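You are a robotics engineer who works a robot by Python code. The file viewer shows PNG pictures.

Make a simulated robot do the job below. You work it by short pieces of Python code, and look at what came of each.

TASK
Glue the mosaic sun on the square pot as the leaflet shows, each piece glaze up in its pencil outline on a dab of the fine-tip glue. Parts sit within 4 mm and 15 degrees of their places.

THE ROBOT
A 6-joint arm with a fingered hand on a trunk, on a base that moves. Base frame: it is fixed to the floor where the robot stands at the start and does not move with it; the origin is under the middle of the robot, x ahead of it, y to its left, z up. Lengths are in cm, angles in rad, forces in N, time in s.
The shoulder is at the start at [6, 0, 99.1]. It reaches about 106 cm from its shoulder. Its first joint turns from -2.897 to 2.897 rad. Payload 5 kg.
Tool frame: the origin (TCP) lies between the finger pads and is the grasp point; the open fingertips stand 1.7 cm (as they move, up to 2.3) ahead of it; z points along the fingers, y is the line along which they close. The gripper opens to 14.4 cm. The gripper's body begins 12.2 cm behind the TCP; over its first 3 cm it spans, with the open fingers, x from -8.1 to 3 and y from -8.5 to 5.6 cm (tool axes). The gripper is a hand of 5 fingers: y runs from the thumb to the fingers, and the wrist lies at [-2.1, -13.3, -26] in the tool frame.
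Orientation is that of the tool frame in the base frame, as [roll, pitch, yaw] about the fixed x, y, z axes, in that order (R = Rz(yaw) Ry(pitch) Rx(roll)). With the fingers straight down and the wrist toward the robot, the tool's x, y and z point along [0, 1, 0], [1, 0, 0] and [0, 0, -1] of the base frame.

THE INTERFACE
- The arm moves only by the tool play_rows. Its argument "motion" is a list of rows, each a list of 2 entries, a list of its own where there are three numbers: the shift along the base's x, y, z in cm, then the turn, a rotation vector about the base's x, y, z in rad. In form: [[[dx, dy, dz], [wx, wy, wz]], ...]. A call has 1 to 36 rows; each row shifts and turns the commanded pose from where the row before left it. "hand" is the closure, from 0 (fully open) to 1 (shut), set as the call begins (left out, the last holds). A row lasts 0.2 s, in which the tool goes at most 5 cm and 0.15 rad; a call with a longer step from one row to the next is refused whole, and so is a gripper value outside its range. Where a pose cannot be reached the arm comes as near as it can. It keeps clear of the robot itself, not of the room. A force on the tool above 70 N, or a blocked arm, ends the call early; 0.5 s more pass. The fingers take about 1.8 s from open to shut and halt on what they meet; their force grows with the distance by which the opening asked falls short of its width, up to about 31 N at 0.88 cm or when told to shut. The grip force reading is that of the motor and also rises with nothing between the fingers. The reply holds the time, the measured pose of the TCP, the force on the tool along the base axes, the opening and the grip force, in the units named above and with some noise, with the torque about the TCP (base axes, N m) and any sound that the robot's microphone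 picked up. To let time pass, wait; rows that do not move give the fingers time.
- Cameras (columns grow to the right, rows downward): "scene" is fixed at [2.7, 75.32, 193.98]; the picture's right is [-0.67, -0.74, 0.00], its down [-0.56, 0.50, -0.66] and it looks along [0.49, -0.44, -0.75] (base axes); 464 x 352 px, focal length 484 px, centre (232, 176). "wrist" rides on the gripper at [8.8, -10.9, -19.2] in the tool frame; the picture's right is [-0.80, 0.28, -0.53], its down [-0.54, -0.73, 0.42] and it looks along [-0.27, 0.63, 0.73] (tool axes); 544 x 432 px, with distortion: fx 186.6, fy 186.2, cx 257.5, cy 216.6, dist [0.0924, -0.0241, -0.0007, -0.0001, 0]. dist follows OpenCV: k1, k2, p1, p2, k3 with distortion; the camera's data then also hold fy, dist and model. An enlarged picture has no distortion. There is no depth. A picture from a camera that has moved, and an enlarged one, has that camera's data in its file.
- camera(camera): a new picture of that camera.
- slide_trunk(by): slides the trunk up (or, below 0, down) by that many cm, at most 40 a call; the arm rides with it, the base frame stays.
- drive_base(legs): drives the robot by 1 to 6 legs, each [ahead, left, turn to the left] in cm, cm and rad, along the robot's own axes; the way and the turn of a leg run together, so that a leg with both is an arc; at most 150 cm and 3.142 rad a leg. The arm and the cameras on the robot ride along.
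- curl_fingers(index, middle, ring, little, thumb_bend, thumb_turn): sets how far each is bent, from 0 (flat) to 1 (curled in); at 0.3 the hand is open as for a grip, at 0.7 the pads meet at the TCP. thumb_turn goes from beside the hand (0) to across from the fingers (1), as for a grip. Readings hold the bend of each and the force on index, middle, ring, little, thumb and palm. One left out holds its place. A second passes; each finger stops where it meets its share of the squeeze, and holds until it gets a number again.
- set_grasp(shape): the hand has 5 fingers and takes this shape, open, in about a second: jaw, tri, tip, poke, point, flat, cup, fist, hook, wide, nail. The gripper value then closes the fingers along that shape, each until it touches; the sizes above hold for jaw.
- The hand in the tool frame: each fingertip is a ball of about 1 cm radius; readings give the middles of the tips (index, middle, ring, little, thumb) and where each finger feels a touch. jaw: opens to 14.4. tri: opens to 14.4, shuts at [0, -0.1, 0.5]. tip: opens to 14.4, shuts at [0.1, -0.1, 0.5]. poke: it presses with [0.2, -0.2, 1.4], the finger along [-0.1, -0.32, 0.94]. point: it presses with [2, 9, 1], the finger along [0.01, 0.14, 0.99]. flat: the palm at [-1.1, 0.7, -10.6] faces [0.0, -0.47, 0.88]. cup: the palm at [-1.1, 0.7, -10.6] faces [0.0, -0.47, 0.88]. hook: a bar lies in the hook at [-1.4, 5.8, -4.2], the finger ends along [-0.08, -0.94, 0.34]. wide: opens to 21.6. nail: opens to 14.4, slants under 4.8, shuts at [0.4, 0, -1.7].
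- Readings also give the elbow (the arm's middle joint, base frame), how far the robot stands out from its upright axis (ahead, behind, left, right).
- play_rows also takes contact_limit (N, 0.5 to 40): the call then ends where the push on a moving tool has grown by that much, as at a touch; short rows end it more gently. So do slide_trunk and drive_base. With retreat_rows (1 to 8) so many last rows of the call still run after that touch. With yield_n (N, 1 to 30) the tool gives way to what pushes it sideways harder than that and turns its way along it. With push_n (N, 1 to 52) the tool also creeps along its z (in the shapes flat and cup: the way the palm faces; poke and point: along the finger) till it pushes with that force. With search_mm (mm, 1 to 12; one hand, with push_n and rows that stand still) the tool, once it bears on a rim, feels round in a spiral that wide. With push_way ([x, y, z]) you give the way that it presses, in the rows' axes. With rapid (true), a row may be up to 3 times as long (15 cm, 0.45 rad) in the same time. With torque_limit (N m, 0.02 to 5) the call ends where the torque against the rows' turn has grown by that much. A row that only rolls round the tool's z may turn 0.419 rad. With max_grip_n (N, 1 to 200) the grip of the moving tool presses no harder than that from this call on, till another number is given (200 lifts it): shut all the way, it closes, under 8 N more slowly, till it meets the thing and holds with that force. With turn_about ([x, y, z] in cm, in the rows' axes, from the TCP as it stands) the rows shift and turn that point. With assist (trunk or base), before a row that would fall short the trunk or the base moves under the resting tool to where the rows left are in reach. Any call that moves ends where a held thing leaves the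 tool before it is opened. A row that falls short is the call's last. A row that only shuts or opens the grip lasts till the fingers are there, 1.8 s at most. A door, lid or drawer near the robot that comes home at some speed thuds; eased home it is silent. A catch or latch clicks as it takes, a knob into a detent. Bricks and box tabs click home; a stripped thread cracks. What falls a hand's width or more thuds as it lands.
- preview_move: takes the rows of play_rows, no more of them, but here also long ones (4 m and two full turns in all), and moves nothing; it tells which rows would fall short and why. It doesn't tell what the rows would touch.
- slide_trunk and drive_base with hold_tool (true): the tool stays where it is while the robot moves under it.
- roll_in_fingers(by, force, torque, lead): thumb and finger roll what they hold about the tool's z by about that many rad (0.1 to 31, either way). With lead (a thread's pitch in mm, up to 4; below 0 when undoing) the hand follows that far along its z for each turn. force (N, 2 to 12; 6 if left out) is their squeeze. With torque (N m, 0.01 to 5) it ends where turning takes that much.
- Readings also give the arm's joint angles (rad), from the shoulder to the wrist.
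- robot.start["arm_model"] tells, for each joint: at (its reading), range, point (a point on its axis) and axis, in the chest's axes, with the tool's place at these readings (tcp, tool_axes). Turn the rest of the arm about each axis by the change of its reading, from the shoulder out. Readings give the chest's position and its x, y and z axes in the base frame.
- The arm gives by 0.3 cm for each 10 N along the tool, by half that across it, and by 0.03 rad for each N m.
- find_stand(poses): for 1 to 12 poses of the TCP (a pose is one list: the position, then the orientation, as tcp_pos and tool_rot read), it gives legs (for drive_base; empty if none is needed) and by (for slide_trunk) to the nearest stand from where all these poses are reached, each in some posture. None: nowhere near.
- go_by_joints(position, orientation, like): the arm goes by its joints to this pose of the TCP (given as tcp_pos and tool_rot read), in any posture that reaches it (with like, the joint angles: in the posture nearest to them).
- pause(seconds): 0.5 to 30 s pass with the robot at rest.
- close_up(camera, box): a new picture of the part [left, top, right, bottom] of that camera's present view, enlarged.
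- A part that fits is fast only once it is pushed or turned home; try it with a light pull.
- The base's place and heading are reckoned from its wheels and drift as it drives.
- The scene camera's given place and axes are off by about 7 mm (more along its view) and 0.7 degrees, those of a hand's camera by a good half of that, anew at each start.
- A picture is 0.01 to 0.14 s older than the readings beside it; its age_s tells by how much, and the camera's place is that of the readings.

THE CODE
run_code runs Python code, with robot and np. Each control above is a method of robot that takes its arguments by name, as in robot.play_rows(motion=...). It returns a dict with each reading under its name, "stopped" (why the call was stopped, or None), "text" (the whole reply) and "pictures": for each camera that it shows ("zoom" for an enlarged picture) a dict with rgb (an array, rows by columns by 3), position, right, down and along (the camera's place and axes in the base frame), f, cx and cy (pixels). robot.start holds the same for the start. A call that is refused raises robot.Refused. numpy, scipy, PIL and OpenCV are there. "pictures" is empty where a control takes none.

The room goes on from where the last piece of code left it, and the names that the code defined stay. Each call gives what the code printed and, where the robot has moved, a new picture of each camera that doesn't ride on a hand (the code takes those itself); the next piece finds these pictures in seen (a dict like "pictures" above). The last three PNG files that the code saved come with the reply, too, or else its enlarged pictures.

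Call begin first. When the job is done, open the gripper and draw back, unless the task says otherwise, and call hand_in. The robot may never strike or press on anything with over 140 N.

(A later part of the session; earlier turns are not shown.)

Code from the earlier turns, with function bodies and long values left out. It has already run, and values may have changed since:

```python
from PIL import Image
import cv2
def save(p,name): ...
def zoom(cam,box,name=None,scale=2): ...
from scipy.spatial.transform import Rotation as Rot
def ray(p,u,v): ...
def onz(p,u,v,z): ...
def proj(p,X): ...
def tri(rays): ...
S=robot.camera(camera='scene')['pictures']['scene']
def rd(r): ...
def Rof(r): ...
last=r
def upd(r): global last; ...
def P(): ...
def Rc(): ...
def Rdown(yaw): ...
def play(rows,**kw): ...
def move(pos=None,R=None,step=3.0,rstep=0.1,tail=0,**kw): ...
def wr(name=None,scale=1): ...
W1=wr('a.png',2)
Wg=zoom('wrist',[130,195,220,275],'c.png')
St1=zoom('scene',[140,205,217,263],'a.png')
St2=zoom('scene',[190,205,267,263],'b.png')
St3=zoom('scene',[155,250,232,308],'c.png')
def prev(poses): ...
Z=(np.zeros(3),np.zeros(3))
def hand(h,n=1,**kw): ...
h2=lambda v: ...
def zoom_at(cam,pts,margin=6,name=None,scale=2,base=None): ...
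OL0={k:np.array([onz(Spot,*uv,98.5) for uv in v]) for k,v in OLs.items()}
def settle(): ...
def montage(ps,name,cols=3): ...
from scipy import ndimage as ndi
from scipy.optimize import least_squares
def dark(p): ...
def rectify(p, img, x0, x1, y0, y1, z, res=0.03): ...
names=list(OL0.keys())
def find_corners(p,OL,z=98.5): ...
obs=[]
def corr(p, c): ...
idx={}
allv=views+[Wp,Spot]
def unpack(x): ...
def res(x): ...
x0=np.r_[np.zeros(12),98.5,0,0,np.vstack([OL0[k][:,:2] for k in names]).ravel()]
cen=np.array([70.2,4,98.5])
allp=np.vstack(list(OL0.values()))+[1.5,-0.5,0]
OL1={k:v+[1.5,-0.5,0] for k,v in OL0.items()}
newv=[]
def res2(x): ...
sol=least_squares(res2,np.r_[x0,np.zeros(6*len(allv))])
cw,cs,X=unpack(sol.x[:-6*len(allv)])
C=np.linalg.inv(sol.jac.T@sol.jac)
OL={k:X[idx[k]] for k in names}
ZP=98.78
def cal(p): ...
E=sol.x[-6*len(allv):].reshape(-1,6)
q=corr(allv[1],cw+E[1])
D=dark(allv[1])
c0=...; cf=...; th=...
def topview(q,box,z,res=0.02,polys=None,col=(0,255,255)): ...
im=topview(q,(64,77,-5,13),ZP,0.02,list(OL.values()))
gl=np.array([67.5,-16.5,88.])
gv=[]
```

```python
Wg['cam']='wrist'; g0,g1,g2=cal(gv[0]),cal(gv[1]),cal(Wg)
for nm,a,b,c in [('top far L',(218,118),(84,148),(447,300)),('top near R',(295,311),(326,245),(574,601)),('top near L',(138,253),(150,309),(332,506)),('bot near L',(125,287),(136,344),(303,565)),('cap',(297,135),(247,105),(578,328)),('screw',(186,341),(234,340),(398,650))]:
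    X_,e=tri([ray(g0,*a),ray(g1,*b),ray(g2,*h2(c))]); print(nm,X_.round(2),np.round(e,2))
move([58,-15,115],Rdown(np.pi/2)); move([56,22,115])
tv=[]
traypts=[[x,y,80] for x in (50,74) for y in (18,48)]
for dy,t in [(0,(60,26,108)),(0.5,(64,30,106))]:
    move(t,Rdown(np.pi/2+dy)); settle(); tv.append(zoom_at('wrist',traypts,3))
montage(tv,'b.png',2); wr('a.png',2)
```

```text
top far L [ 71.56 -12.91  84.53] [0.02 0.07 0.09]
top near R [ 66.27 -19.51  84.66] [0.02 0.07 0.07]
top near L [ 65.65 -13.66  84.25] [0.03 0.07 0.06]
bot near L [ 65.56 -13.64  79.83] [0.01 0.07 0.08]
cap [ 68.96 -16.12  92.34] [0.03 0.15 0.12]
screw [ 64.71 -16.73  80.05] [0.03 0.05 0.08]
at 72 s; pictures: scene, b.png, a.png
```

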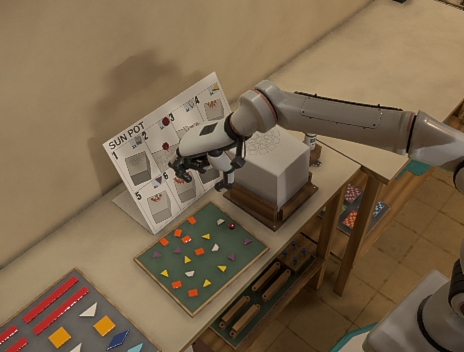

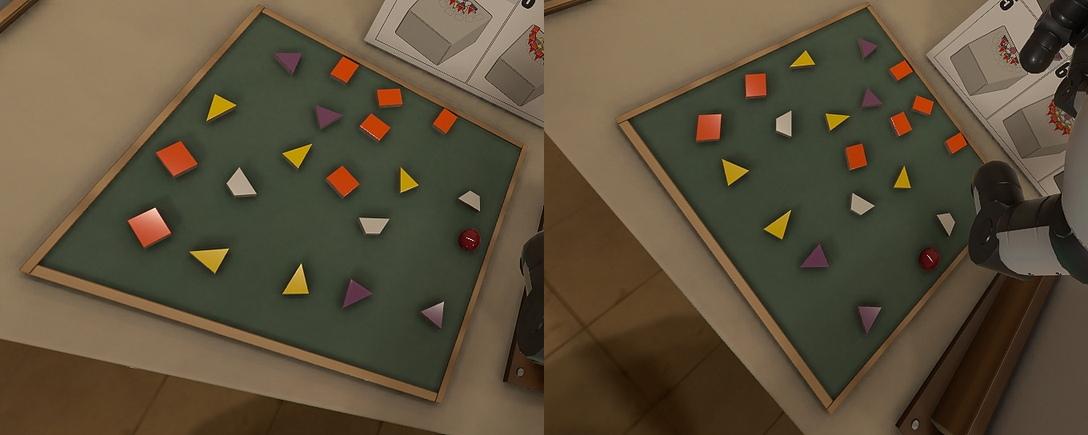

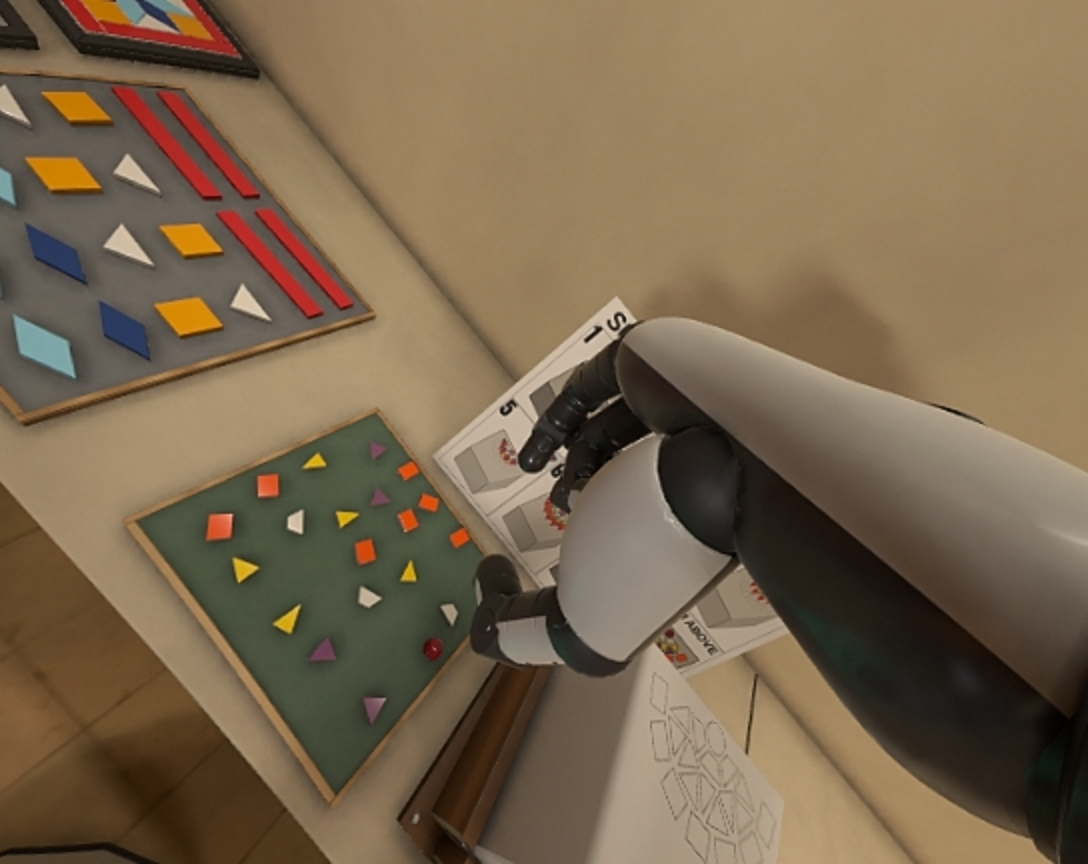

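```python
for p in (St1,St2,St3): p['cam']='scene'
def seg(im,kind):
    f=im.astype(float); R_,G_,B_=f[...,0],f[...,1],f[...,2]
    if kind=='R': return (R_>140)&(R_>1.45*G_)&(R_-B_>80)
    if kind=='Y': return (R_>130)&(G_>0.68*R_)&(B_<0.55*R_)&(R_-B_>85)
    if kind=='P': return (R_>G_*1.2)&(B_>G_*0.98)&(R_>55)
    if kind=='T': return (R_>140)&(B_>0.68*R_)&(G_>0.85*R_)
    if kind=='C': return (R_>1.9*G_)&(R_>40)&(R_<150)&(B_>0.6*G_)
def blobs(q,kind,z,box=(50,74,18,49),res=0.04,amin=0.9,amax=4.5):
    im=topview(q,box,z,res); m=seg(im,kind).astype(np.uint8); m=cv2.morphologyEx(m,cv2.MORPH_OPEN,np.ones((3,3),np.uint8))
    m=ndi.binary_fill_holes(m).astype(np.uint8)
    n,lab,st,ce=cv2.connectedComponentsWithStats(m); out=[]
    for i in range(1,n):
        a=st[i,4]*res*res
        if amin<a<amax: out.append((np.array([box[1]-ce[i,1]*res,box[3]-ce[i,0]*res]),a))
    return out
qa,qb=cal(tv[0]),cal(tv[1])
found=[]
for kind in 'RYPTC':
    A=blobs(qa,kind,81); B=blobs(qb,kind,81); Sx=[(cal(s),b) for s in (St1,St2,St3) for b in blobs(cal(s),kind,81)]
    for c,a in A:
        mk=lambda q,c:(q['position'],(np.r_[c,81]-q['position'])/np.linalg.norm(np.r_[c,81]-q['position']))
        rays=[mk(qa,c)]+[mk(qb,b[0]) for b in B if np.linalg.norm(b[0]-c)<1]
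        X1,e=tri(rays) if len(rays)>1 else (np.r_[c,81],0)
        sc=[(b[0]-c).round(2) for q_,b in Sx if np.linalg.norm(b[0]-c)<1.2]
        print(kind,c.round(2),round(a,2),X1.round(2),np.round(e,2),sc); found.append((kind,c))
Image.fromarray(topview(qa,(48,76,16,51),81,0.04)).save('a.png')
```

```text
R [73.1  28.39] 2.88 [73.54 28.26 80.06] [0.04 0.04] [array([-0.03, -0.13]), array([-0.11, -0.2 ])]
R [72.52 38.87] 3.4 [72.19 38.8  81.48] [0.08 0.08] [array([-0.05, -0.15])]
R [72.4  34.11] 3.38 [72.19 34.09 81.23] [0.08 0.08] [array([-0.04, -0.14])]
R [69.06 33.71] 3.43 [68.86 33.69 81.27] [0.09 0.09] [array([-0.01, -0.14])]
R [63.45 33.44] 3.39 [63.12 33.42 81.78] [0.1 0.1] [array([-0.02, -0.12]), array([-0.02, -0.13]), array([-0.07, -0.01])]
R [59.43 44.3 ] 3.39 [59.06 43.97 82.29] [0.1 0.1] [array([ 0.  , -0.16])]
R [54.66 42.55] 2.94 [54.5  42.34 82.08] [0.04 0.04] [array([ 0.13, -0.11])]
Y [65.98 28.75] 1.89 [65.68 28.78 81.55] [0.1 0.1] [array([-0.03, -0.12]), array([-0.02, -0.11])]
Y [64.18 44.61] 1.89 [63.79 44.36 81.95] [0.09 0.09] [array([-0.  , -0.18])]
Y [63.65 37.65] 1.88 [63.29 37.56 81.86] [0.09 0.09] [array([-0.02, -0.15]), array([ 0.  , -0.16])]
Y [55.22 32.11] 1.77 [54.99 32.12 82.23] [0.09 0.09] [array([ 0.06, -0.12])]
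Y [54.54 38.16] 1.85 [54.33 38.02 82.16] [0.1 0.1] [array([ 0.03, -0.15])]
P [70.63 43.01] 2.32 [70.28 42.88 81.56] [0.08 0.08] [array([-0.05, -0.15]), array([-0.18, -0.43])]
P [67.75 37.7 ] 2.3 [67.43 37.63 81.57] [0.09 0.09] [array([-0.04, -0.14]), array([-0.21,  0.08])]
P [63.86 21.03] 1.34 [63.65 21.02 81.25] [0.16 0.16] [array([-0.07, -0.14])]
P [57.11 21.24] 1.7 [57.17 21.04 80.41] [0.06 0.06] [array([ 0.14, -0.11])]
P [56.23 27.94] 2.24 [55.96 28.06 82.26] [0.1 0.1] [array([ 0.  , -0.11]), array([0.27, 0.16])]
T [67.4  22.51] 1.96 [67.4  22.51 81.  ] 0 [array([-0.02, -0.11])]
T [61.4  29.37] 2.14 [61.08 29.43 81.89] [0.1 0.1] [array([ 0.05, -0.02]), array([-0.02, -0.12])]
T [59.72 39.72] 2.16 [59.36 39.54 82.19] [0.1 0.1] [array([-0.  , -0.16])]
C [64.03 21.05] 3.06 [63.98 20.95 80.86] [0.1 0.1] [array([-0.07, -0.07])]
at 72 s; pictures: a.png
```

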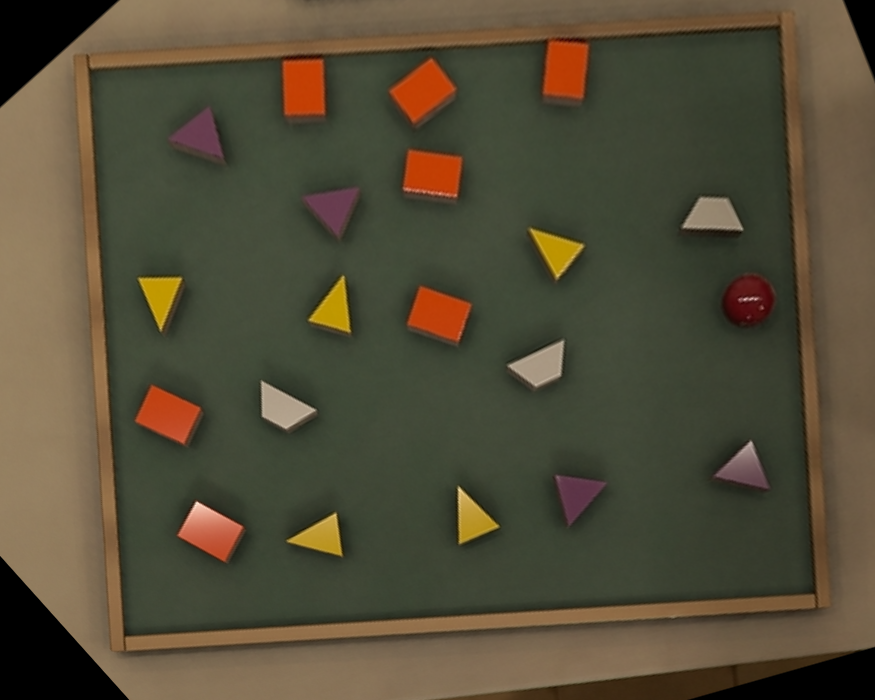

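```python
S['cam']='scene'; Sc=cal(S)
for nm,s,w,wp in [('leaf bl',(153,236),(436,457),None),('leaf tl',(103,144),(617,296),None)]:
    Wn=wr(); Wn['cam']='wrist'
    print(nm,tri([ray(Sc,*s),ray(cal(Wn),*h2(w))]))
W1['cam']='wrist'
print('tr',tri([ray(Sc,215,71),ray(cal(W1),*h2((388,175)))])); print('br',onz(cal(W1),*h2((301,371)),80))
for nm,uv in [('pot FL',(104,213)),('pot FR',(308,322)),('pot NR',(194,428))]: print(nm,onz(cal(W1),*h2(uv),ZP))
for uv in [(230,151),(268,120),(310,147),(278,176)]: print(onz(Sc,*uv,ZP))
t=np.array([48,38,122.]); d=t-Sc['position']; d/=np.linalg.norm(d)
xx=-d; yy=np.cross([0,0,-1],xx); yy/=np.linalg.norm(yy); zz=np.cross(xx,yy)
Rs=Rot.from_matrix(np.c_[xx,yy,zz]); print(Rs.as_matrix().round(2)); print(prev([([52,34,122],Rc()),(t,Rs)]))
```

```text
leaf bl (array([77.93798053, 39.04955727, 78.40878192]), [0.14091064246343468, 0.14091064246344437])
leaf tl (array([ 91.5059975 ,  40.82484345, 106.41576008]), [0.060625876491650035, 0.06062587649161647])
tr (array([ 96.25200494,  -0.94145116, 106.36052899]), [0.12402300491422887, 0.12402300491422048])
br [81.59761621 -2.33799407 80.        ]
pot FL [73.80030371 12.49184019 98.78      ]
pot FR [75.99370405 -4.37752189 98.78      ]
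pot NR [60.35052709 -4.90848592 98.78      ]
[73.67187808 12.99571805 98.78      ]
[75.88809644 -3.82002236 98.78      ]
[60.07559079 -4.68802028 98.78      ]
[58.32496312  9.65911578 98.78      ]
[[-0.49  0.63 -0.6 ]
 [ 0.4   0.78  0.49]
 [ 0.77 -0.   -0.63]]
every row is in reach
at 72 s; pictures: scene
```

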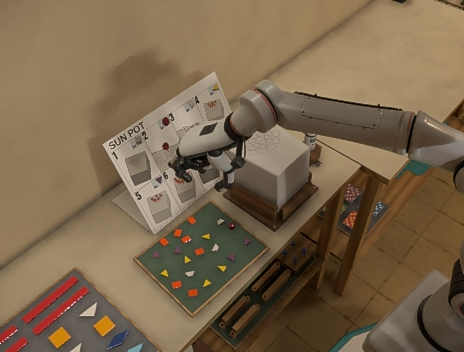

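```python
move([52,34,122]); move(t,Rs); settle(); rd(last)
def toolview(q,tcp,R,plane='yz',c=0.35,lim=(-9,9,-12,3),res=0.02):
    # rectified picture in a tool plane; cols: first axis, rows: tool z
    a=np.arange(lim[0],lim[1],res); b=np.arange(lim[2],lim[3],res); A,B=np.meshgrid(a,b)
    L=np.c_[np.full(A.size,c),A.ravel(),B.ravel()] if plane=='yz' else np.c_[A.ravel(),np.full(A.size,c),B.ravel()]
    uv=proj(q,tcp+R.apply(L)).astype(np.float32)
    im=cv2.remap(q['rgb'],uv[:,0].reshape(A.shape),uv[:,1].reshape(A.shape),cv2.INTER_CUBIC)
    im=(255*(im/255.)**0.6).astype(np.uint8)
    for v in range(int(np.ceil(lim[0])),int(lim[1])+1):
        x=int(round((v-lim[0])/res)); cv2.line(im,(x,0),(x,im.shape[0]),(0,200,255) if v else (255,0,0),1); cv2.putText(im,str(v),(x+2,12),0,0.45,(255,255,0),1)
    for v in range(int(np.ceil(lim[2])),int(lim[3])+1):
        y=int(round((v-lim[2])/res)); cv2.line(im,(0,y),(im.shape[1],y),(0,200,255) if v else (255,0,0),1); cv2.putText(im,str(v),(2,y-2),0,0.45,(255,255,0),1)
    return im
r=hand(0.86,2); print(r['width'],r['fingertips'])
p=zoom_at('scene',[P()+Rc().apply([0,a,b]) for a in(-9,9) for b in (-12,2)],2)
im=toolview(cal(p),P(),Rc())
for f in (r['fingertips'][0],r['fingertips'][4]): cv2.circle(im,(int((f[1]+9)/0.02),int((f[2]+12)/0.02)),50,(0,255,0),1)
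Image.fromarray(im).save('a.png')
p=zoom_at('scene',[P()+Rc().apply([0,a,b]) for a in(-6,6) for b in (-5,1)],2)
im=toolview(cal(p),P(),Rc(),lim=(-7,6,-5,1.5),res=0.0125)
for f in (r['fingertips'][0],r['fingertips'][4]): cv2.circle(im,(int((f[1]+7)/0.0125),int((f[2]+5)/0.0125)),80,(0,255,0),1)
Image.fromarray(im).save('b.png')
```

```text
t 76.8 pos [ 47.89  37.81 121.84] rot [-3.139 -0.886  2.462] F [-0.1, 0.4, -0.3] w 5.63 ff 0.0 stop None
2.16 [[0.38, 1.96, -1.63], [-1.36, -0.46, -6.76], [-3.56, -1.05, -7.86], [-5.1, -1.1, -8.66], [0.36, -2.19, -1.81]]
at 78 s; pictures: scene, a.png, b.png
```

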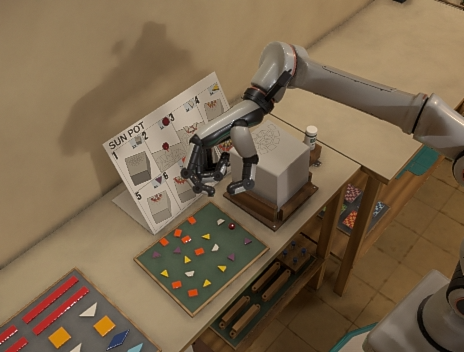

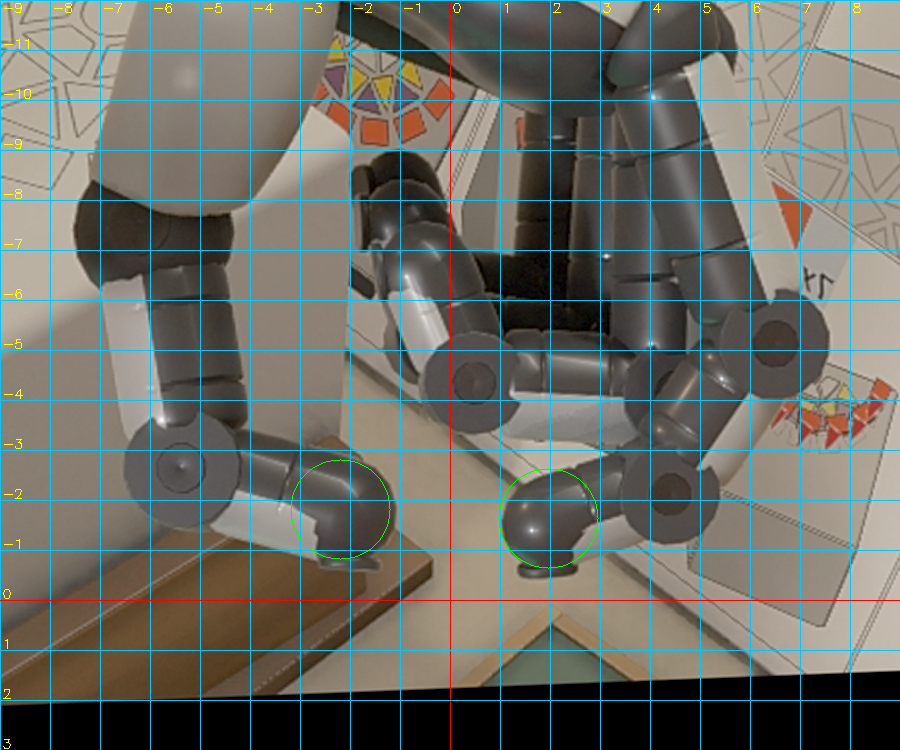

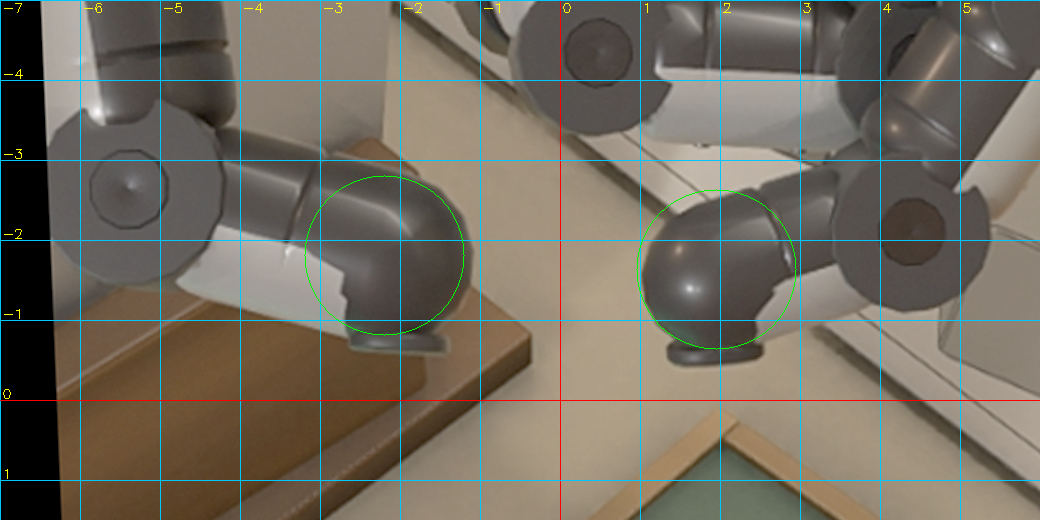

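```python
rd(move([52,34,118],Rdown(np.pi/2)))
# templates: local +x = symmetry axis (toward apex / short side; rect: across the narrow way)
def frame_of(k):
    v=OL[k][:,:2]; kind=k[0]
    if kind=='C': return v.mean(0),0.0
    if kind in 'YP': c=v.mean(0); d=v[0]-(v[1]+v[2])/2
    if kind=='T': c=v.mean(0); d=(v[2]+v[3])/2-(v[0]+v[1])/2
    if kind=='R':
        c=v.mean(0); e=np.roll(v,-1,0)-v; L=np.linalg.norm(e,axis=1); i=L.argmin(); d=e[i]-e[(i+2)%4]
        if d@(OL['C'][:,:2].mean(0)-c)<0: d=-d
    return c,np.arctan2(d[1],d[0])
def rot2(a): return np.array([[np.cos(a),-np.sin(a)],[np.sin(a),np.cos(a)]])
TGT={k:frame_of(k) for k in OL}
for k in OL:
    if k!='C':
        c,a=TGT[k]; print(k,c.round(2),round(np.degrees(a),1),((OL[k][:,:2]-c)@rot2(a)).round(2).tolist())
```

```text
t 81.5 pos [ 52.11  34.08 118.06] rot [ 3.134 -0.004  1.569] F [-0.5, 0.2, 0.4] w 2.11 ff 0.0 stop None
T1 [72.97  2.25] 66.8 [[-0.63, -1.24], [-0.61, 1.24], [0.62, 0.56], [0.62, -0.56]]
T2 [71.78  3.83] 6.7 [[-0.63, -1.25], [-0.63, 1.25], [0.63, 0.54], [0.63, -0.54]]
T3 [72.57  5.66] -53.3 [[-0.62, -1.24], [-0.63, 1.24], [0.63, 0.56], [0.62, -0.56]]
Y1 [72.98  0.25] -101.4 [[1.44, 0.0], [-0.72, -0.89], [-0.72, 0.89]]
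P1 [71.43 -0.09] 61.1 [[1.2, -0.0], [-0.61, -1.18], [-0.59, 1.18]]
Y2 [70.9   1.45] -137.6 [[1.44, 0.0], [-0.72, -0.88], [-0.73, 0.88]]
P2 [69.42  2.07] 24.8 [[1.21, 0.0], [-0.6, -1.19], [-0.61, 1.19]]
Y3 [69.92  3.62] -173.1 [[1.43, 0.0], [-0.72, -0.88], [-0.71, 0.88]]
P3 [69.07  5.  ] -11.4 [[1.21, 0.0], [-0.61, -1.19], [-0.6, 1.19]]
Y4 [70.37  5.95] 151.0 [[1.44, 0.0], [-0.73, -0.88], [-0.72, 0.88]]
P4 [70.52  7.57] -47.6 [[1.2, -0.0], [-0.59, -1.18], [-0.61, 1.18]]
Y5 [72.12  7.6 ] 114.8 [[1.44, -0.0], [-0.72, -0.89], [-0.72, 0.89]]
R1 [72.96 -2.5 ] 83.4 [[0.79, -1.09], [-0.79, -1.09], [-0.79, 1.09], [0.79, 1.09]]
R2 [70.21 -1.53] 57.6 [[0.79, -1.09], [-0.79, -1.08], [-0.8, 1.08], [0.8, 1.09]]
R3 [68.15  0.54] 32.1 [[0.8, -1.08], [-0.8, -1.08], [-0.81, 1.08], [0.81, 1.08]]
R4 [67.18  3.3 ] 6.7 [[0.81, -1.07], [-0.81, -1.07], [-0.81, 1.07], [0.81, 1.07]]
R5 [67.48  6.2 ] -18.7 [[0.81, -1.08], [-0.81, -1.08], [-0.8, 1.08], [0.8, 1.08]]
R6 [69.01  8.69] -44.2 [[0.8, -1.09], [-0.8, -1.08], [-0.79, 1.08], [0.79, 1.09]]
R7 [71.46 10.28] -70.0 [[0.79, -1.09], [-0.79, -1.09], [-0.79, 1.09], [0.79, 1.09]]
at 81 s; pictures: scene
```

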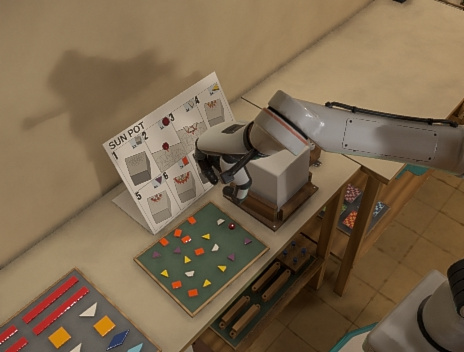

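```python
TPL={'T':np.array([[-0.625,-1.245],[-0.625,1.245],[0.625,0.555],[0.625,-0.555]]),'Y':np.array([[1.44,0],[-0.72,-0.885],[-0.72,0.885]]),
'P':np.array([[1.205,0],[-0.602,-1.185],[-0.602,1.185]]),'R':np.array([[0.8,-1.08],[-0.8,-1.08],[-0.8,1.08],[0.8,1.08]]),
'C':1.0*np.c_[np.cos(-np.arange(12)*np.pi/6),np.sin(-np.arange(12)*np.pi/6)]}
def score(im,kind):
    f=cv2.GaussianBlur(im.astype(np.float32),(0,0),0.7); R_,G_,B_=f[...,0],f[...,1],f[...,2]
    return {'R':R_-G_*0.7-B_*0.3,'Y':(R_+G_)/2-B_,'P':(R_*0.35+B_*0.65-G_)*4,'T':(R_+G_+B_)/3,'C':(R_-G_)*2}[kind]
def edge_samples(kind,n=12):
    v=TPL[kind]; pts=[];nr=[]
    if kind=='C': n=4
    for i in range(len(v)):
        a,b=v[i],v[(i+1)%len(v)]; t=(b-a)/np.linalg.norm(b-a); nn=np.array([-t[1],t[0]])
        if nn@(a+b)<0: nn=-nn
        for s in np.linspace(0.12,0.88,n): pts.append(a+(b-a)*s); nr.append(nn)
    return np.array(pts),np.array(nr)
def place3(L,pose):
    # pose: x,y,z(top),theta,tilt x,tilt y
    return (Rot.from_rotvec([pose[4],pose[5],0])*Rot.from_rotvec([0,0,pose[3]])).apply(np.c_[L,np.zeros(len(L))])+pose[:3]
def fit_piece(qs,kind,pose,free=(0,1,3),rng=(0.3,0.15,0.08),occl=None,thr=12):
    pose=np.array(list(pose)+[0]*(6-len(pose)),float); L,N=edge_samples(kind); sc=[score(q['rgb'],kind) for q in qs]; free=list(free); grow=0.0
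    for rg in rng:
        o=np.linspace(-rg,rg,int(rg/0.008)*2+1); meas=[]
        for j,(q,s) in enumerate(zip(qs,sc)):
            def samp(off):
                Lp=(L[:,None,:]+N[:,None,:]*(o[None,:,None]+off+grow)).reshape(-1,2); uv=proj(q,place3(Lp,pose))
                return ndi.map_coordinates(s,[uv[:,1],uv[:,0]],order=1,cval=np.nan).reshape(len(L),-1)
            g=samp(-0.04)-samp(0.04); g=np.nan_to_num(g,nan=-1); k=g.argmax(1); gm=g.max(1)
            ok=(gm>thr)&(k>0)&(k<len(o)-1)
            w=np.clip(g-0.7*gm[:,None],0,None)*(np.abs(o[None]-o[k][:,None])<0.06)+1e-9; off=(w*o).sum(1)/w.sum(1)
            Xe=place3(L+N*(off[:,None]+grow),pose)
            if occl is not None and occl[j] is not None:
                for c,rad in occl[j]:
                    d=Xe-q['position']; d/=np.linalg.norm(d,axis=1)[:,None]; ok&=np.linalg.norm(np.cross(c-q['position'],d),axis=1)>rad
            d=Xe-q['position']; meas.append((q['position'],d[ok],ok))
        def rs(x):
            ps=pose.copy(); ps[free]=x[:-1]; Rm=(Rot.from_rotvec([ps[4],ps[5],0])*Rot.from_rotvec([0,0,ps[3]])).as_matrix(); out=[]
            for o_,d,ok in meas:
                ol=(o_-ps[:3])@Rm; dl=d@Rm; h=ol[:2]+dl[:,:2]*(-ol[2]/dl[:,2:3]); out.append(((h-L[ok])*N[ok]).sum(1)-x[-1])
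            out.append([(x[-1]-GROW[kind])*GW]); out.append((x[:-1]-pose[free])*0.02)
            return np.concatenate(out)
        s_=least_squares(rs,np.r_[pose[free],grow],loss='cauchy',f_scale=0.025); pose[free]=s_.x[:-1]; grow=s_.x[-1]
    e=s_.fun[:-len(free)-1]
    return pose,dict(n=int((np.abs(e)<0.04).sum()),of=len(L)*len(qs),rms=round(float(np.sqrt(np.median(e**2))) if len(e) else 9,3),grow=round(float(grow),3))
GROW={k:0.0 for k in 'TYPRC'}; GW=1.0
def init_angle(q,kind,c,z):
    L,N=edge_samples(kind); s=score(q['rgb'],kind); best=[]
    for a in np.radians(np.arange(0,360,3)):
        for dx in (-.1,0,.1):
          for dy in (-.1,0,.1):
            ps=np.array([c[0]+dx,c[1]+dy,z,a,0,0]); f=lambda LL:(lambda uv:ndi.map_coordinates(s,[uv[:,1],uv[:,0]],order=1))(proj(q,np.c_[LL@rot2(a).T+ps[:2],np.full(len(LL),z)]))
            best.append(((f(L-N*0.07)-f(L+N*0.07)).mean(),ps))
    return max(best,key=lambda b:b[0])[1]
tv2=[]
for dy,t in [(0,(70,28,98)),(0,(58,24,104)),(-0.9,(58,36,100)),(0.9,(70,33,103))]:
    move(t,Rdown(np.pi/2+dy)); settle(); tv2.append(zoom_at('wrist',traypts,0))
montage(tv2,'b.png',2)
```

```text
at 94 s; pictures: scene, b.png
```

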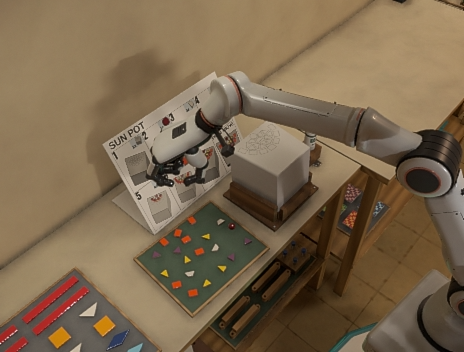

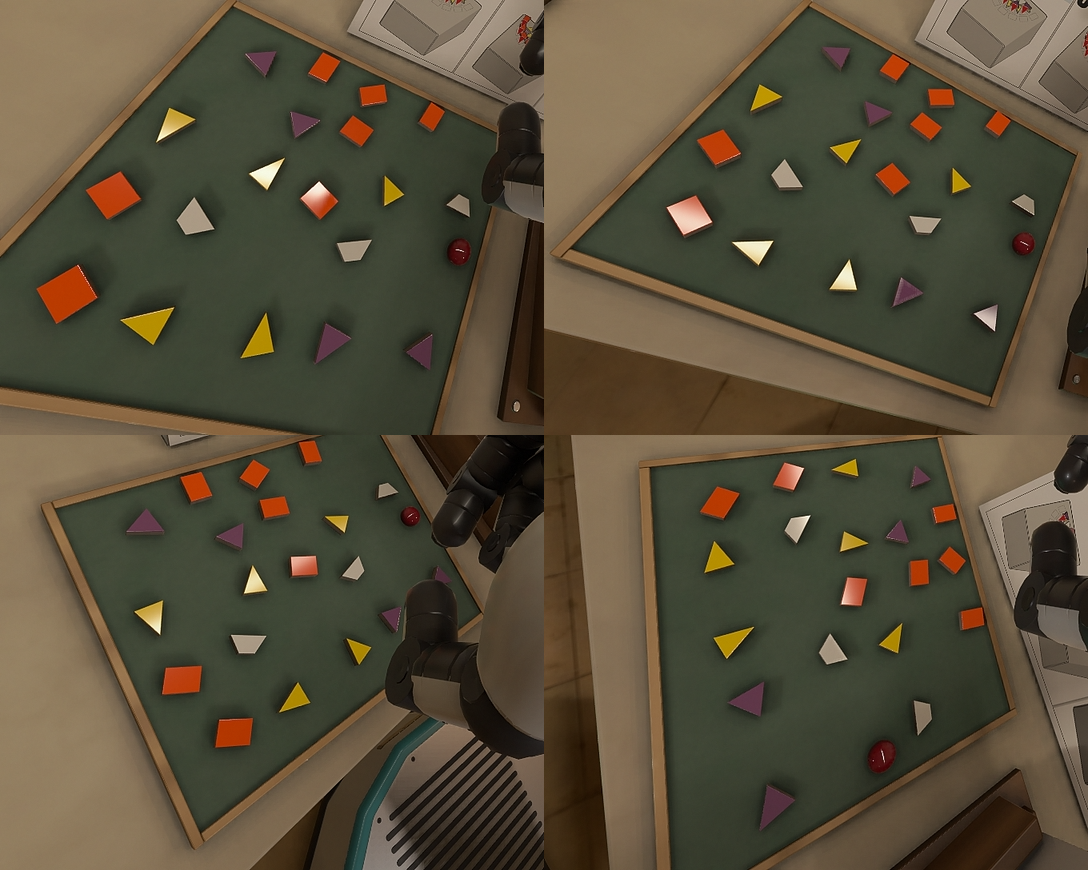

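```python
found2=[(k,c) for k,c in found if not (k=='P' and abs(c[0]-63.86)<0.3)]
WQ=[cal(p) for p in tv+tv2]; SQ=[cal(s) for s in (St1,St2,St3)]
PC={}; cnt={}
def inside(q,X,m=25):
    uv=proj(q,X)[0]; H,W_=q['rgb'].shape[:2]; return m<uv[0]<W_-m and m<uv[1]<H-m
for kind,c in found2:
    nm=kind.lower()+str(cnt.get(kind,0)+1); cnt[kind]=cnt.get(kind,0)+1
    sq=[q for q in SQ if inside(q,np.r_[c,81],22)] or [q for q in SQ if inside(q,np.r_[c,81],10)]
    ps=init_angle(sq[0],kind,c+[0,-0.12],81) if kind!='C' else np.r_[c,80.7,0,0,0]
    pw,iw=fit_piece(WQ,kind,ps,free=(0,1,2,3) if kind!='C' else (0,1,2))
    p2,i2=fit_piece(sq,kind,pw,free=(0,1,3) if kind!='C' else (0,1))
    PC[nm]=pw; print(nm,pw[:3].round(2),round(np.degrees(pw[3]),1),iw,(p2-pw)[:2].round(2),round(np.degrees(p2[3]-pw[3]),1),i2)
im=topview(WQ[0],(50,76,18,48),81,0.03,[place3(TPL[k[0].upper()],v) for k,v in PC.items()])
for k,v in PC.items():
    a=(int((48-v[1])/0.03),int((76-v[0])/0.03)); cv2.putText(im,k,(a[0]+30,a[1]+30),0,0.6,(255,255,255),2)
    cv2.line(im,a,(int(a[0]-50*np.sin(v[3])),int(a[1]-50*np.cos(v[3]))),(0,0,255),1)
Image.fromarray(im).save('a.png')
```

```text
r1 [72.94 28.41 81.56] 84.3 {'n': 155, 'of': 288, 'rms': 0.02, 'grow': -0.0} [-0.09  0.08] -0.1 {'n': 48, 'of': 48, 'rms': 0.002, 'grow': 0.002}
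r2 [72.35 38.67 81.3 ] 91.9 {'n': 133, 'of': 288, 'rms': 0.011, 'grow': 0.008} [-0.06  0.15] 0.2 {'n': 48, 'of': 48, 'rms': 0.003, 'grow': 0.005}
r3 [72.35 33.99 80.87] 37.8 {'n': 165, 'of': 288, 'rms': 0.011, 'grow': 0.02} [ 0.09 -0.06] 0.4 {'n': 48, 'of': 48, 'rms': 0.001, 'grow': 0.01}
r4 [68.82 33.67 81.54] 172.6 {'n': 153, 'of': 288, 'rms': 0.024, 'grow': -0.001} [-0.07  0.1 ] -0.3 {'n': 48, 'of': 48, 'rms': 0.014, 'grow': -0.009}
r5 [63.3  33.41 81.45] 160.8 {'n': 138, 'of': 288, 'rms': 0.021, 'grow': 0.01} [-0.1   0.07] 0.3 {'n': 96, 'of': 96, 'rms': 0.002, 'grow': 0.003}
r6 [59.32 44.12 81.17] 155.3 {'n': 130, 'of': 288, 'rms': 0.014, 'grow': 0.016} [0.04 0.05] -0.1 {'n': 48, 'of': 48, 'rms': 0.003, 'grow': 0.004}
r7 [54.67 42.43 81.19] 151.7 {'n': 132, 'of': 288, 'rms': 0.012, 'grow': 0.008} [0.02 0.06] -0.3 {'n': 48, 'of': 48, 'rms': 0.002, 'grow': 0.008}
y1 [65.79 28.63 81.05] 51.0 {'n': 92, 'of': 216, 'rms': 0.017, 'grow': -0.018} [0.14 0.02] -0.2 {'n': 72, 'of': 72, 'rms': 0.002, 'grow': -0.004}
y2 [63.95 44.46 81.61] 181.2 {'n': 110, 'of': 216, 'rms': 0.019, 'grow': -0.009} [-0.11  0.14] -0.4 {'n': 36, 'of': 36, 'rms': 0.002, 'grow': -0.004}
y3 [63.56 37.51 81.33] 344.0 {'n': 101, 'of': 216, 'rms': 0.011, 'grow': 0.06} [-0.09  0.1 ] 0.4 {'n': 36, 'of': 36, 'rms': 0.001, 'grow': -0.005}
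y4 [55.13 31.99 81.29] 23.4 {'n': 92, 'of': 216, 'rms': 0.011, 'grow': -0.035} [0.02 0.12] -0.1 {'n': 36, 'of': 36, 'rms': 0.002, 'grow': -0.002}
y5 [54.52 38.02 81.34] 97.7 {'n': 87, 'of': 216, 'rms': 0.009, 'grow': 0.044} [-0.11  0.1 ] 0.0 {'n': 36, 'of': 36, 'rms': 0.001, 'grow': -0.004}
p1 [70.38 42.77 81.4 ] 341.5 {'n': 92, 'of': 216, 'rms': 0.014, 'grow': -0.003} [-0.03  0.19] -0.1 {'n': 36, 'of': 36, 'rms': 0.002, 'grow': -0.002}
p2 [67.67 37.57 81.1 ] 189.8 {'n': 116, 'of': 216, 'rms': 0.016, 'grow': 0.07} [-0.01  0.02] -0.3 {'n': 36, 'of': 36, 'rms': 0.002, 'grow': 0.002}
p3 [57.05 21.33 81.76] 347.0 {'n': 98, 'of': 216, 'rms': 0.013, 'grow': -0.035} [-0.15  0.16] -0.1 {'n': 36, 'of': 36, 'rms': 0.002, 'grow': -0.005}
p4 [56.12 27.8  81.38] 48.6 {'n': 95, 'of': 216, 'rms': 0.01, 'grow': 0.008} [-0.07  0.18] 0.0 {'n': 36, 'of': 36, 'rms': 0.002, 'grow': -0.001}
t1 [67.09 22.62 81.88] 357.1 {'n': 125, 'of': 288, 'rms': 0.019, 'grow': -0.056} [-0.14  0.18] 0.8 {'n': 48, 'of': 48, 'rms': 0.002, 'grow': -0.0}
t2 [61.27 29.34 81.18] 204.4 {'n': 127, 'of': 288, 'rms': 0.013, 'grow': 0.005} [-0.05 -0.04] -0.1 {'n': 48, 'of': 48, 'rms': 0.002, 'grow': 0.005}
t3 [59.5  39.55 81.22] 152.1 {'n': 131, 'of': 288, 'rms': 0.01, 'grow': -0.003} [0.04 0.12] -0.2 {'n': 48, 'of': 48, 'rms': 0.002, 'grow': 0.006}
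c1 [64.   21.03 81.05] 0.0 {'n': 110, 'of': 288, 'rms': 0.023, 'grow': 0.025} [-0.   -0.08] 0.0 {'n': 33, 'of': 48, 'rms': 0.013, 'grow': -0.001}
at 94 s; pictures: a.png
```

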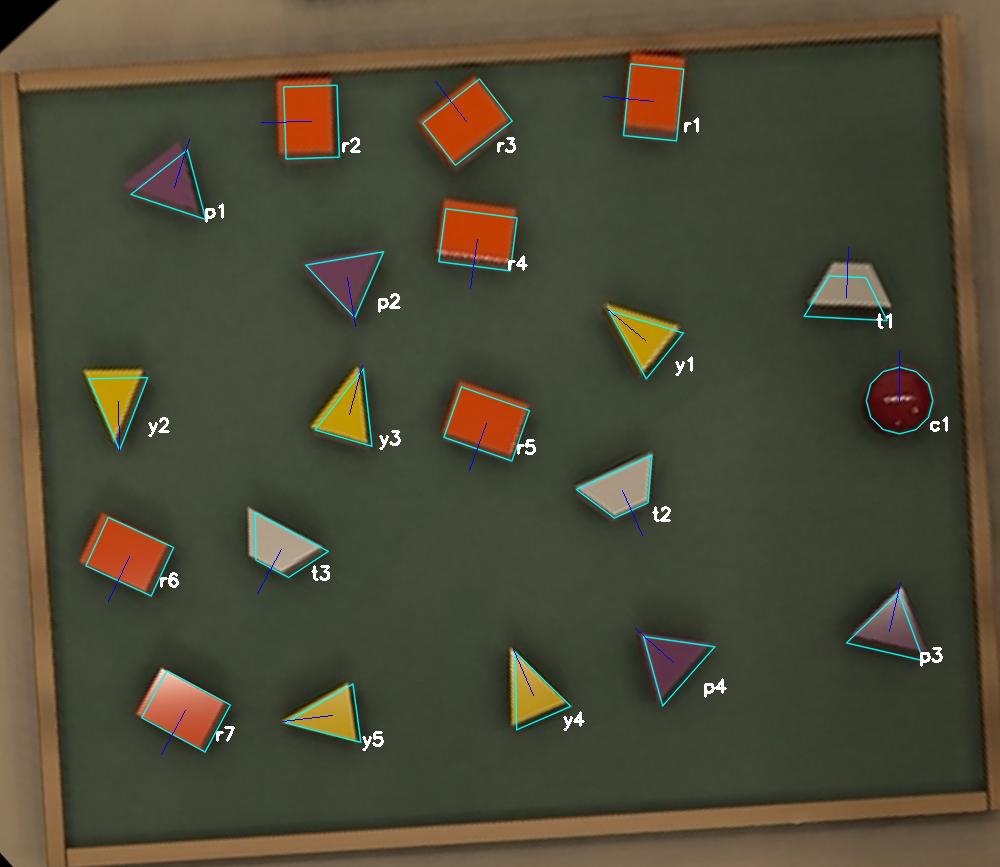

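```python
pn=[k for k in PC if k!='c1']
tobs=[]; tviews=tv+tv2+[St1,St2,St3]
for p in tviews:
    q=cal(p); o={}
    for k in pn:
        kind=k[0].upper(); ps=PC[k].copy()
        if not inside(q,ps[:3],25): continue
        p2,i2=fit_piece([q],kind,ps,rng=(0.4,0.2,0.08))
        if i2['n']>=0.92*i2['of'] and i2['rms']<0.012 and abs(i2['grow'])<0.025: o[k]=proj(q,place3(TPL[kind],p2))
    tobs.append(o); print(len(o),end=' ')
solpot=sol.x.copy(); Xpot=np.vstack([OL[k] for k in names])
def res3(x):
    cw_,cs_=x[:6],x[6:12]; zt=x[12]; sh=x[13:17]; pp=x[17:17+3*len(pn)].reshape(-1,3); e=x[17+3*len(pn):].reshape(-1,6); out=[]
    Xp=np.c_[(Xpot[:,:2]-[70,4])@rot2(sh[3]).T+[70,4]+sh[:2],np.full(len(Xpot),ZP+sh[2])]
    for j,(p,o) in enumerate(zip(allv,obs)):
        q=corr(p,cw_+e[j] if p['cam']=='wrist' else cs_); ii=np.concatenate([idx[k] for k in o]); out.append((proj(q,Xp[ii])-np.vstack(list(o.values()))).ravel()/0.4)
    Xt={k:np.c_[TPL[k[0].upper()]@rot2(v[2]).T+v[:2],np.full(len(TPL[k[0].upper()]),zt)] for k,v in zip(pn,pp)}
    for j,(p,o) in enumerate(zip(tviews,tobs)):
        q=corr(p,cw_+e[len(allv)+j] if p['cam']=='wrist' else cs_); out.append((proj(q,np.vstack([Xt[k] for k in o]))-np.vstack(list(o.values()))).ravel()/0.4)
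    out+= [cw_[:3]/0.4,cw_[3:]/0.007,cs_[:3]/0.7,cs_[3:]/0.012,e[:,:3].ravel()/0.06,e[:,3:].ravel()/0.002]
    return np.concatenate(out)
x3=np.r_[cw,cs,81.2,0,0,0,0,np.array([PC[k][[0,1,3]] for k in pn]).ravel(),np.zeros(6*(len(allv)+len(tviews)))]
s3=least_squares(res3,x3,method='lm'); print(); print(s3.x[:17].round(4)); print(s3.x[17+3*len(pn):].reshape(-1,6).round(4)); print(np.sqrt(np.mean(s3.fun**2))*0.4)
print(np.sqrt(np.diag(np.linalg.inv(s3.jac.T@s3.jac)))[:17].round(4))
```

```text
18 16 15 13 13 13 7 6 7 
[ 0.0283 -0.055   0.5972 -0.0081  0.0061  0.0019  0.4721  0.092   0.4142  0.014  -0.0077 -0.0061 81.3477  0.0075 -0.0491  0.0356  0.0002]
[[-0.0193  0.034   0.0097 -0.0014  0.0008 -0.0001]
 [ 0.0679  0.1029 -0.0117 -0.0025  0.0011 -0.0016]
 [ 0.0195  0.0049 -0.0593 -0.0002 -0.0004 -0.0009]
 [ 0.019   0.0557  0.0204 -0.0018  0.0006 -0.    ]
 [-0.0162 -0.0446 -0.0168  0.0008 -0.0005  0.0004]
 [ 0.0562  0.0001 -0.0086  0.0013 -0.      0.0003]
 [ 0.      0.      0.      0.      0.      0.    ]
 [-0.0156 -0.0322  0.0154  0.001  -0.0002  0.0008]
 [-0.0509 -0.0378  0.0069  0.0017 -0.0014  0.0003]
 [ 0.0362 -0.0328  0.0172  0.0014  0.0013 -0.001 ]
 [-0.0495 -0.0455  0.0051  0.0003 -0.0008  0.0001]
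 [ 0.0095  0.006   0.0073 -0.0007  0.0002  0.0006]
 [ 0.0403  0.0158 -0.0667 -0.0011 -0.0001 -0.0007]
 [ 0.0034  0.0038  0.0695  0.0005  0.0012  0.    ]
 [-0.0555 -0.0634  0.0562  0.0015 -0.0005  0.0016]
 [-0.0184  0.0201  0.012  -0.0005  0.0003 -0.0005]
 [-0.009   0.0401 -0.0382 -0.0023 -0.0005 -0.0006]
 [-0.017  -0.0283 -0.005   0.0012 -0.0006  0.0014]
 [ 0.      0.      0.      0.      0.      0.    ]
 [ 0.      0.      0.      0.      0.      0.    ]
 [ 0.      0.      0.      0.      0.      0.    ]]
0.0776802171937219
[0.0687 0.0534 0.0749 0.0009 0.0009 0.0011 0.1542 0.1303 0.1088 0.0008 0.0011 0.001  0.1095 0.0373 0.0367 0.1004 0.0013]
at 94 s; pictures: none, as the robot has not moved
```

```python
cw,cs=s3.x[:6].copy(),s3.x[6:12].copy(); ZT=s3.x[12]; sh=s3.x[13:17]
for k in OL: OL[k]=np.c_[(OL[k][:,:2]-[70,4])@rot2(sh[3]).T+[70,4]+sh[:2],np.full(len(OL[k]),ZP+sh[2])]
ZP=ZP+sh[2]; TGT={k:frame_of(k) for k in OL}
for k,v in zip(pn,s3.x[17:17+3*len(pn)].reshape(-1,3)): PC[k]=np.array([v[0],v[1],ZT,v[2],0,0])
print(fit_piece([cal(p) for p in tv+tv2+[St2]],'C',[64,21,81.0,0],free=(0,1,2)))
def goto(pos,R=None,tol=0.04,n=3,**kw):
    R=R if R is not None else Rc()
    r=move(pos,R,**kw)
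    for i in range(n):
        if r['stopped']: break
        if np.linalg.norm(P()-pos)<tol and (R*Rc().inv()).magnitude()<0.004: break
        r=move(pos,R)
    return r
R0=Rdown(np.pi/2)
move([60,35,95],R0); 
for i in range(4):
    r=move([58.7,34.2,84],R0); rd(r)
```

```text
(array([63.98670916, 20.94775419, 81.07514702,  0.        ,  0.        ,  0.        ]), {'n': 150, 'of': 336, 'rms': 0.025, 'grow': 0.049})
t 97.4 pos [58.68 34.34 83.88] rot [-3.135 -0.002  1.573] F [-0.5, -0.1, 1.2] w 2.11 ff 0.0 stop None
t 97.8 pos [58.9  34.21 83.84] rot [-3.14   0.008  1.572] F [-0.2, 0.2, 0.2] w 2.11 ff 0.1 stop None
t 98.3 pos [58.58 34.13 83.99] rot [3.136 0.002 1.572] F [-0.4, 0.0, 1.1] w 2.11 ff 0.0 stop None
t 98.8 pos [58.72 34.28 84.01] rot [-3.139 -0.004  1.574] F [-0.2, 0.5, 0.4] w 2.11 ff 0.1 stop None
at 99 s; pictures: scene
```

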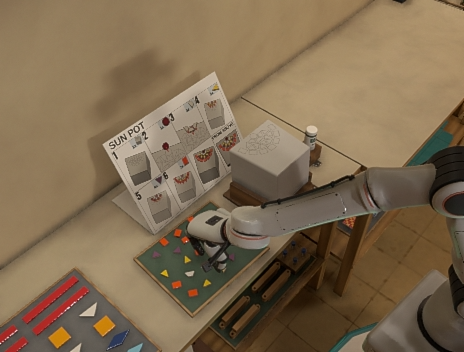

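```python
def err(t,R): return (P()-t).round(2),(Rc()*R.inv()).as_rotvec().round(4)
t=np.array([58.7,34.2,84.])
for i in range(3): settle(); print('pause',err(t,R0))
for i in range(3): play([Z]); print('zero',err(t,R0))
for d in [(0.1,0,0),(0.1,0,0),(-0.1,0,0),(-0.1,0,0),(0,0.1,0),(0,0.1,0),(0,-0.2,0),(0,0,0.1),(0,0,-0.1),(0,0,1),(0,0,-1)]:
    play([(d,(0,0,0))]); a=err(t,R0); settle(); print(d,a,err(t,R0))
```

```text
pause (array([0.02, 0.07, 0.03]), array([0.004 , 0.0026, 0.0012]))
pause (array([0.02, 0.07, 0.03]), array([0.004 , 0.0026, 0.0012]))
pause (array([0.02, 0.07, 0.03]), array([0.004 , 0.0026, 0.0012]))
zero (array([0.02, 0.07, 0.03]), array([0.004 , 0.0026, 0.0012]))
zero (array([0.02, 0.07, 0.03]), array([0.004 , 0.0026, 0.0012]))
zero (array([0.02, 0.07, 0.03]), array([0.004 , 0.0026, 0.0012]))
(0.1, 0, 0) (array([0.14, 0.03, 0.13]), array([0.004 , 0.0026, 0.0032])) (array([0.14, 0.03, 0.12]), array([0.004 , 0.0026, 0.0012]))
(0.1, 0, 0) (array([ 0.22, -0.07,  0.14]), array([0.004 , 0.0026, 0.0012])) (array([ 0.21, -0.08,  0.15]), array([0.004 , 0.0026, 0.0012]))
(-0.1, 0, 0) (array([ 0.  , -0.11,  0.1 ]), array([0.004 , 0.0026, 0.0012])) (array([ 0.01, -0.1 ,  0.11]), array([0.004 , 0.0026, 0.0012]))
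(-0.1, 0, 0) (array([ 0.01, -0.1 ,  0.11]), array([0.004 , 0.0026, 0.0012])) (array([ 0.01, -0.1 ,  0.11]), array([0.004 , 0.0026, 0.0012]))
(0, 0.1, 0) (array([0.04, 0.09, 0.09]), array([0.004 , 0.0026, 0.0012])) (array([0.04, 0.09, 0.08]), array([0.004 , 0.0026, 0.0012]))
(0, 0.1, 0) (array([-0.05,  0.11,  0.14]), array([0.004 , 0.0026, 0.0012])) (array([-0.06,  0.11,  0.13]), array([0.004 , 0.0026, 0.0012]))
(0, -0.2, 0) (array([-0.12, -0.02,  0.04]), array([0.004 , 0.0026, 0.0012])) (array([-0.11, -0.01,  0.05]), array([0.004 , 0.0026, 0.0012]))
(0, 0, 0.1) (array([ 0.05, -0.01,  0.17]), array([0.004 , 0.0026, 0.0012])) (array([ 0.05, -0.01,  0.15]), array([0.004 , 0.0026, 0.0012]))
(0, 0, -0.1) (array([ 0.09, -0.05,  0.11]), array([0.004 , 0.0026, 0.0012])) (array([ 0.09, -0.05,  0.12]), array([0.004 , 0.0026, 0.0012]))
(0, 0, 1) (array([0.01, 0.01, 1.02]), array([0.004 , 0.0006, 0.0032])) (array([0.01, 0.01, 1.  ]), array([0.004 , 0.0026, 0.0012]))
(0, 0, -1) (array([-0.04,  0.08, -0.07]), array([0.004 , 0.0046, 0.0012])) (array([-0.03,  0.1 , -0.03]), array([0.004 , 0.0026, 0.0012]))
at 112 s; pictures: scene
```

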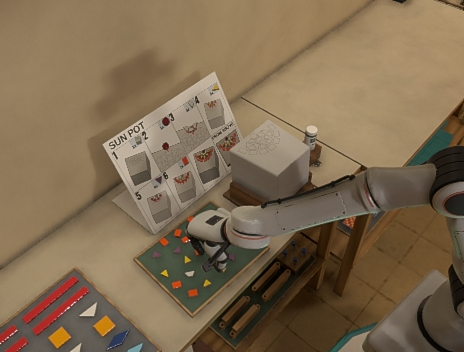

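```python
def look(X,rad=2.2,name=None):
    return cal(zoom_at('wrist',[np.array(X[:3])+[a,b,0] for a in(-rad,rad) for b in(-rad,rad)],0,name))
cmd=np.zeros(3); rows=[]
for d in [(0,0,0),(0.1,0,0),(0.1,0,0),(-0.1,0,0),(-0.1,0,0),(0,0.1,0),(0,0.1,0),(0,-0.2,0),(0,0,0.1),(0,0,-0.1),(0,0,1),(0,0,-1),(0,0,3),(0,0,-3)]:
    play([(d,(0,0,0)),Z]); cmd+=d
    q=look(PC['t3'],4.5); a=[fit_piece([q],k[0].upper(),PC[k],free=(0,1,2,3))[0]-PC[k] for k in ('t3','y5')]
    print(cmd.round(2),'meas-cmd',(P()-t-cmd).round(2),'cam-tcp',(q['position']-P()).round(2),'tile err',a[0][:4].round(3),a[1][:4].round(3),last['tool_rot'])
save(q,'a.png')
```

```text
[0. 0. 0.] meas-cmd [-0.03  0.1  -0.03] cam-tcp [-10.53   8.26  18.89] tile err [-0.048 -0.124  0.15  -0.   ] [-0.016 -0.149  0.021  0.   ] [-3.139, -0.004, 1.572]
[0.1 0.  0. ] meas-cmd [-0.08 -0.03  0.07] cam-tcp [-10.46   8.36  18.75] tile err [-0.107 -0.063  0.032  0.002] [-0.041 -0.098 -0.152  0.001] [-3.139, -0.004, 1.572]
[0.2 0.  0. ] meas-cmd [ 0.09 -0.02  0.15] cam-tcp [-10.47   8.41  18.76] tile err [ 0.086 -0.021  0.146 -0.002] [ 0.135 -0.044 -0.021 -0.001] [-3.139, -0.004, 1.572]
[0.1 0.  0. ] meas-cmd [ 0.04 -0.02  0.03] cam-tcp [-10.51   8.35  18.83] tile err [ 0.031 -0.124  0.222  0.001] [ 0.096 -0.165  0.032  0.002] [-3.139, -0.004, 1.572]
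[0. 0. 0.] meas-cmd [-0.02 -0.11  0.04] cam-tcp [-10.5    8.54  18.74] tile err [-0.026 -0.026  0.181 -0.003] [ 0.059 -0.057 -0.059 -0.002] [-3.139, -0.004, 1.572]
[0.  0.1 0. ] meas-cmd [ 0.1  -0.03  0.02] cam-tcp [-10.57   8.47  18.71] tile err [-0.036 -0.032  0.054  0.001] [ 0.014 -0.071 -0.111  0.001] [-3.139, -0.004, 1.572]
[0.  0.2 0. ] meas-cmd [-0.1  -0.    0.08] cam-tcp [-10.45   8.38  18.66] tile err [-0.042 -0.076  0.093  0.001] [ 0.017 -0.112 -0.1   -0.001] [-3.139, -0.004, 1.572]
[0. 0. 0.] meas-cmd [-0.09  0.07  0.03] cam-tcp [-10.43   8.39  18.69] tile err [ 0.003 -0.021  0.109  0.   ] [ 0.063 -0.059 -0.079  0.002] [-3.139, -0.004, 1.572]
[0.  0.  0.1] meas-cmd [-0.1  -0.09  0.11] cam-tcp [-10.51   8.46  18.69] tile err [-0.034 -0.042  0.161  0.001] [ 0.033 -0.08  -0.038  0.   ] [-3.139, -0.004, 1.572]
[0. 0. 0.] meas-cmd [-0.13  0.    0.02] cam-tcp [-10.54   8.36  18.82] tile err [-0.077 -0.054  0.177 -0.001] [-0.025 -0.09  -0.002  0.   ] [-3.139, -0.004, 1.572]
[0. 0. 1.] meas-cmd [ 0.   -0.03 -0.05] cam-tcp [-10.65   8.33  18.74] tile err [-0.081 -0.125  0.12   0.001] [-0.002 -0.172 -0.108  0.002] [-3.141, -0.004, 1.574]
[0. 0. 0.] meas-cmd [-0.12 -0.02  0.06] cam-tcp [-10.58   8.33  18.76] tile err [-0.054 -0.116  0.02   0.001] [-0.018 -0.146 -0.12   0.001] [-3.139, -0.004, 1.572]
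[0. 0. 3.] meas-cmd [-0.05  0.01  0.02] cam-tcp [-10.58   8.36  18.82] tile err [-0.099 -0.04   0.245 -0.   ] [-0.032 -0.068  0.054  0.   ] [-3.139, -0.004, 1.572]
[0. 0. 0.] meas-cmd [0.01 0.03 0.06] cam-tcp [-10.64   8.29  18.67] tile err [-0.102 -0.086  0.126  0.   ] [-0.042 -0.119 -0.068 -0.001] [-3.139, -0.004, 1.572]
at 120 s; pictures: scene, a.png
```

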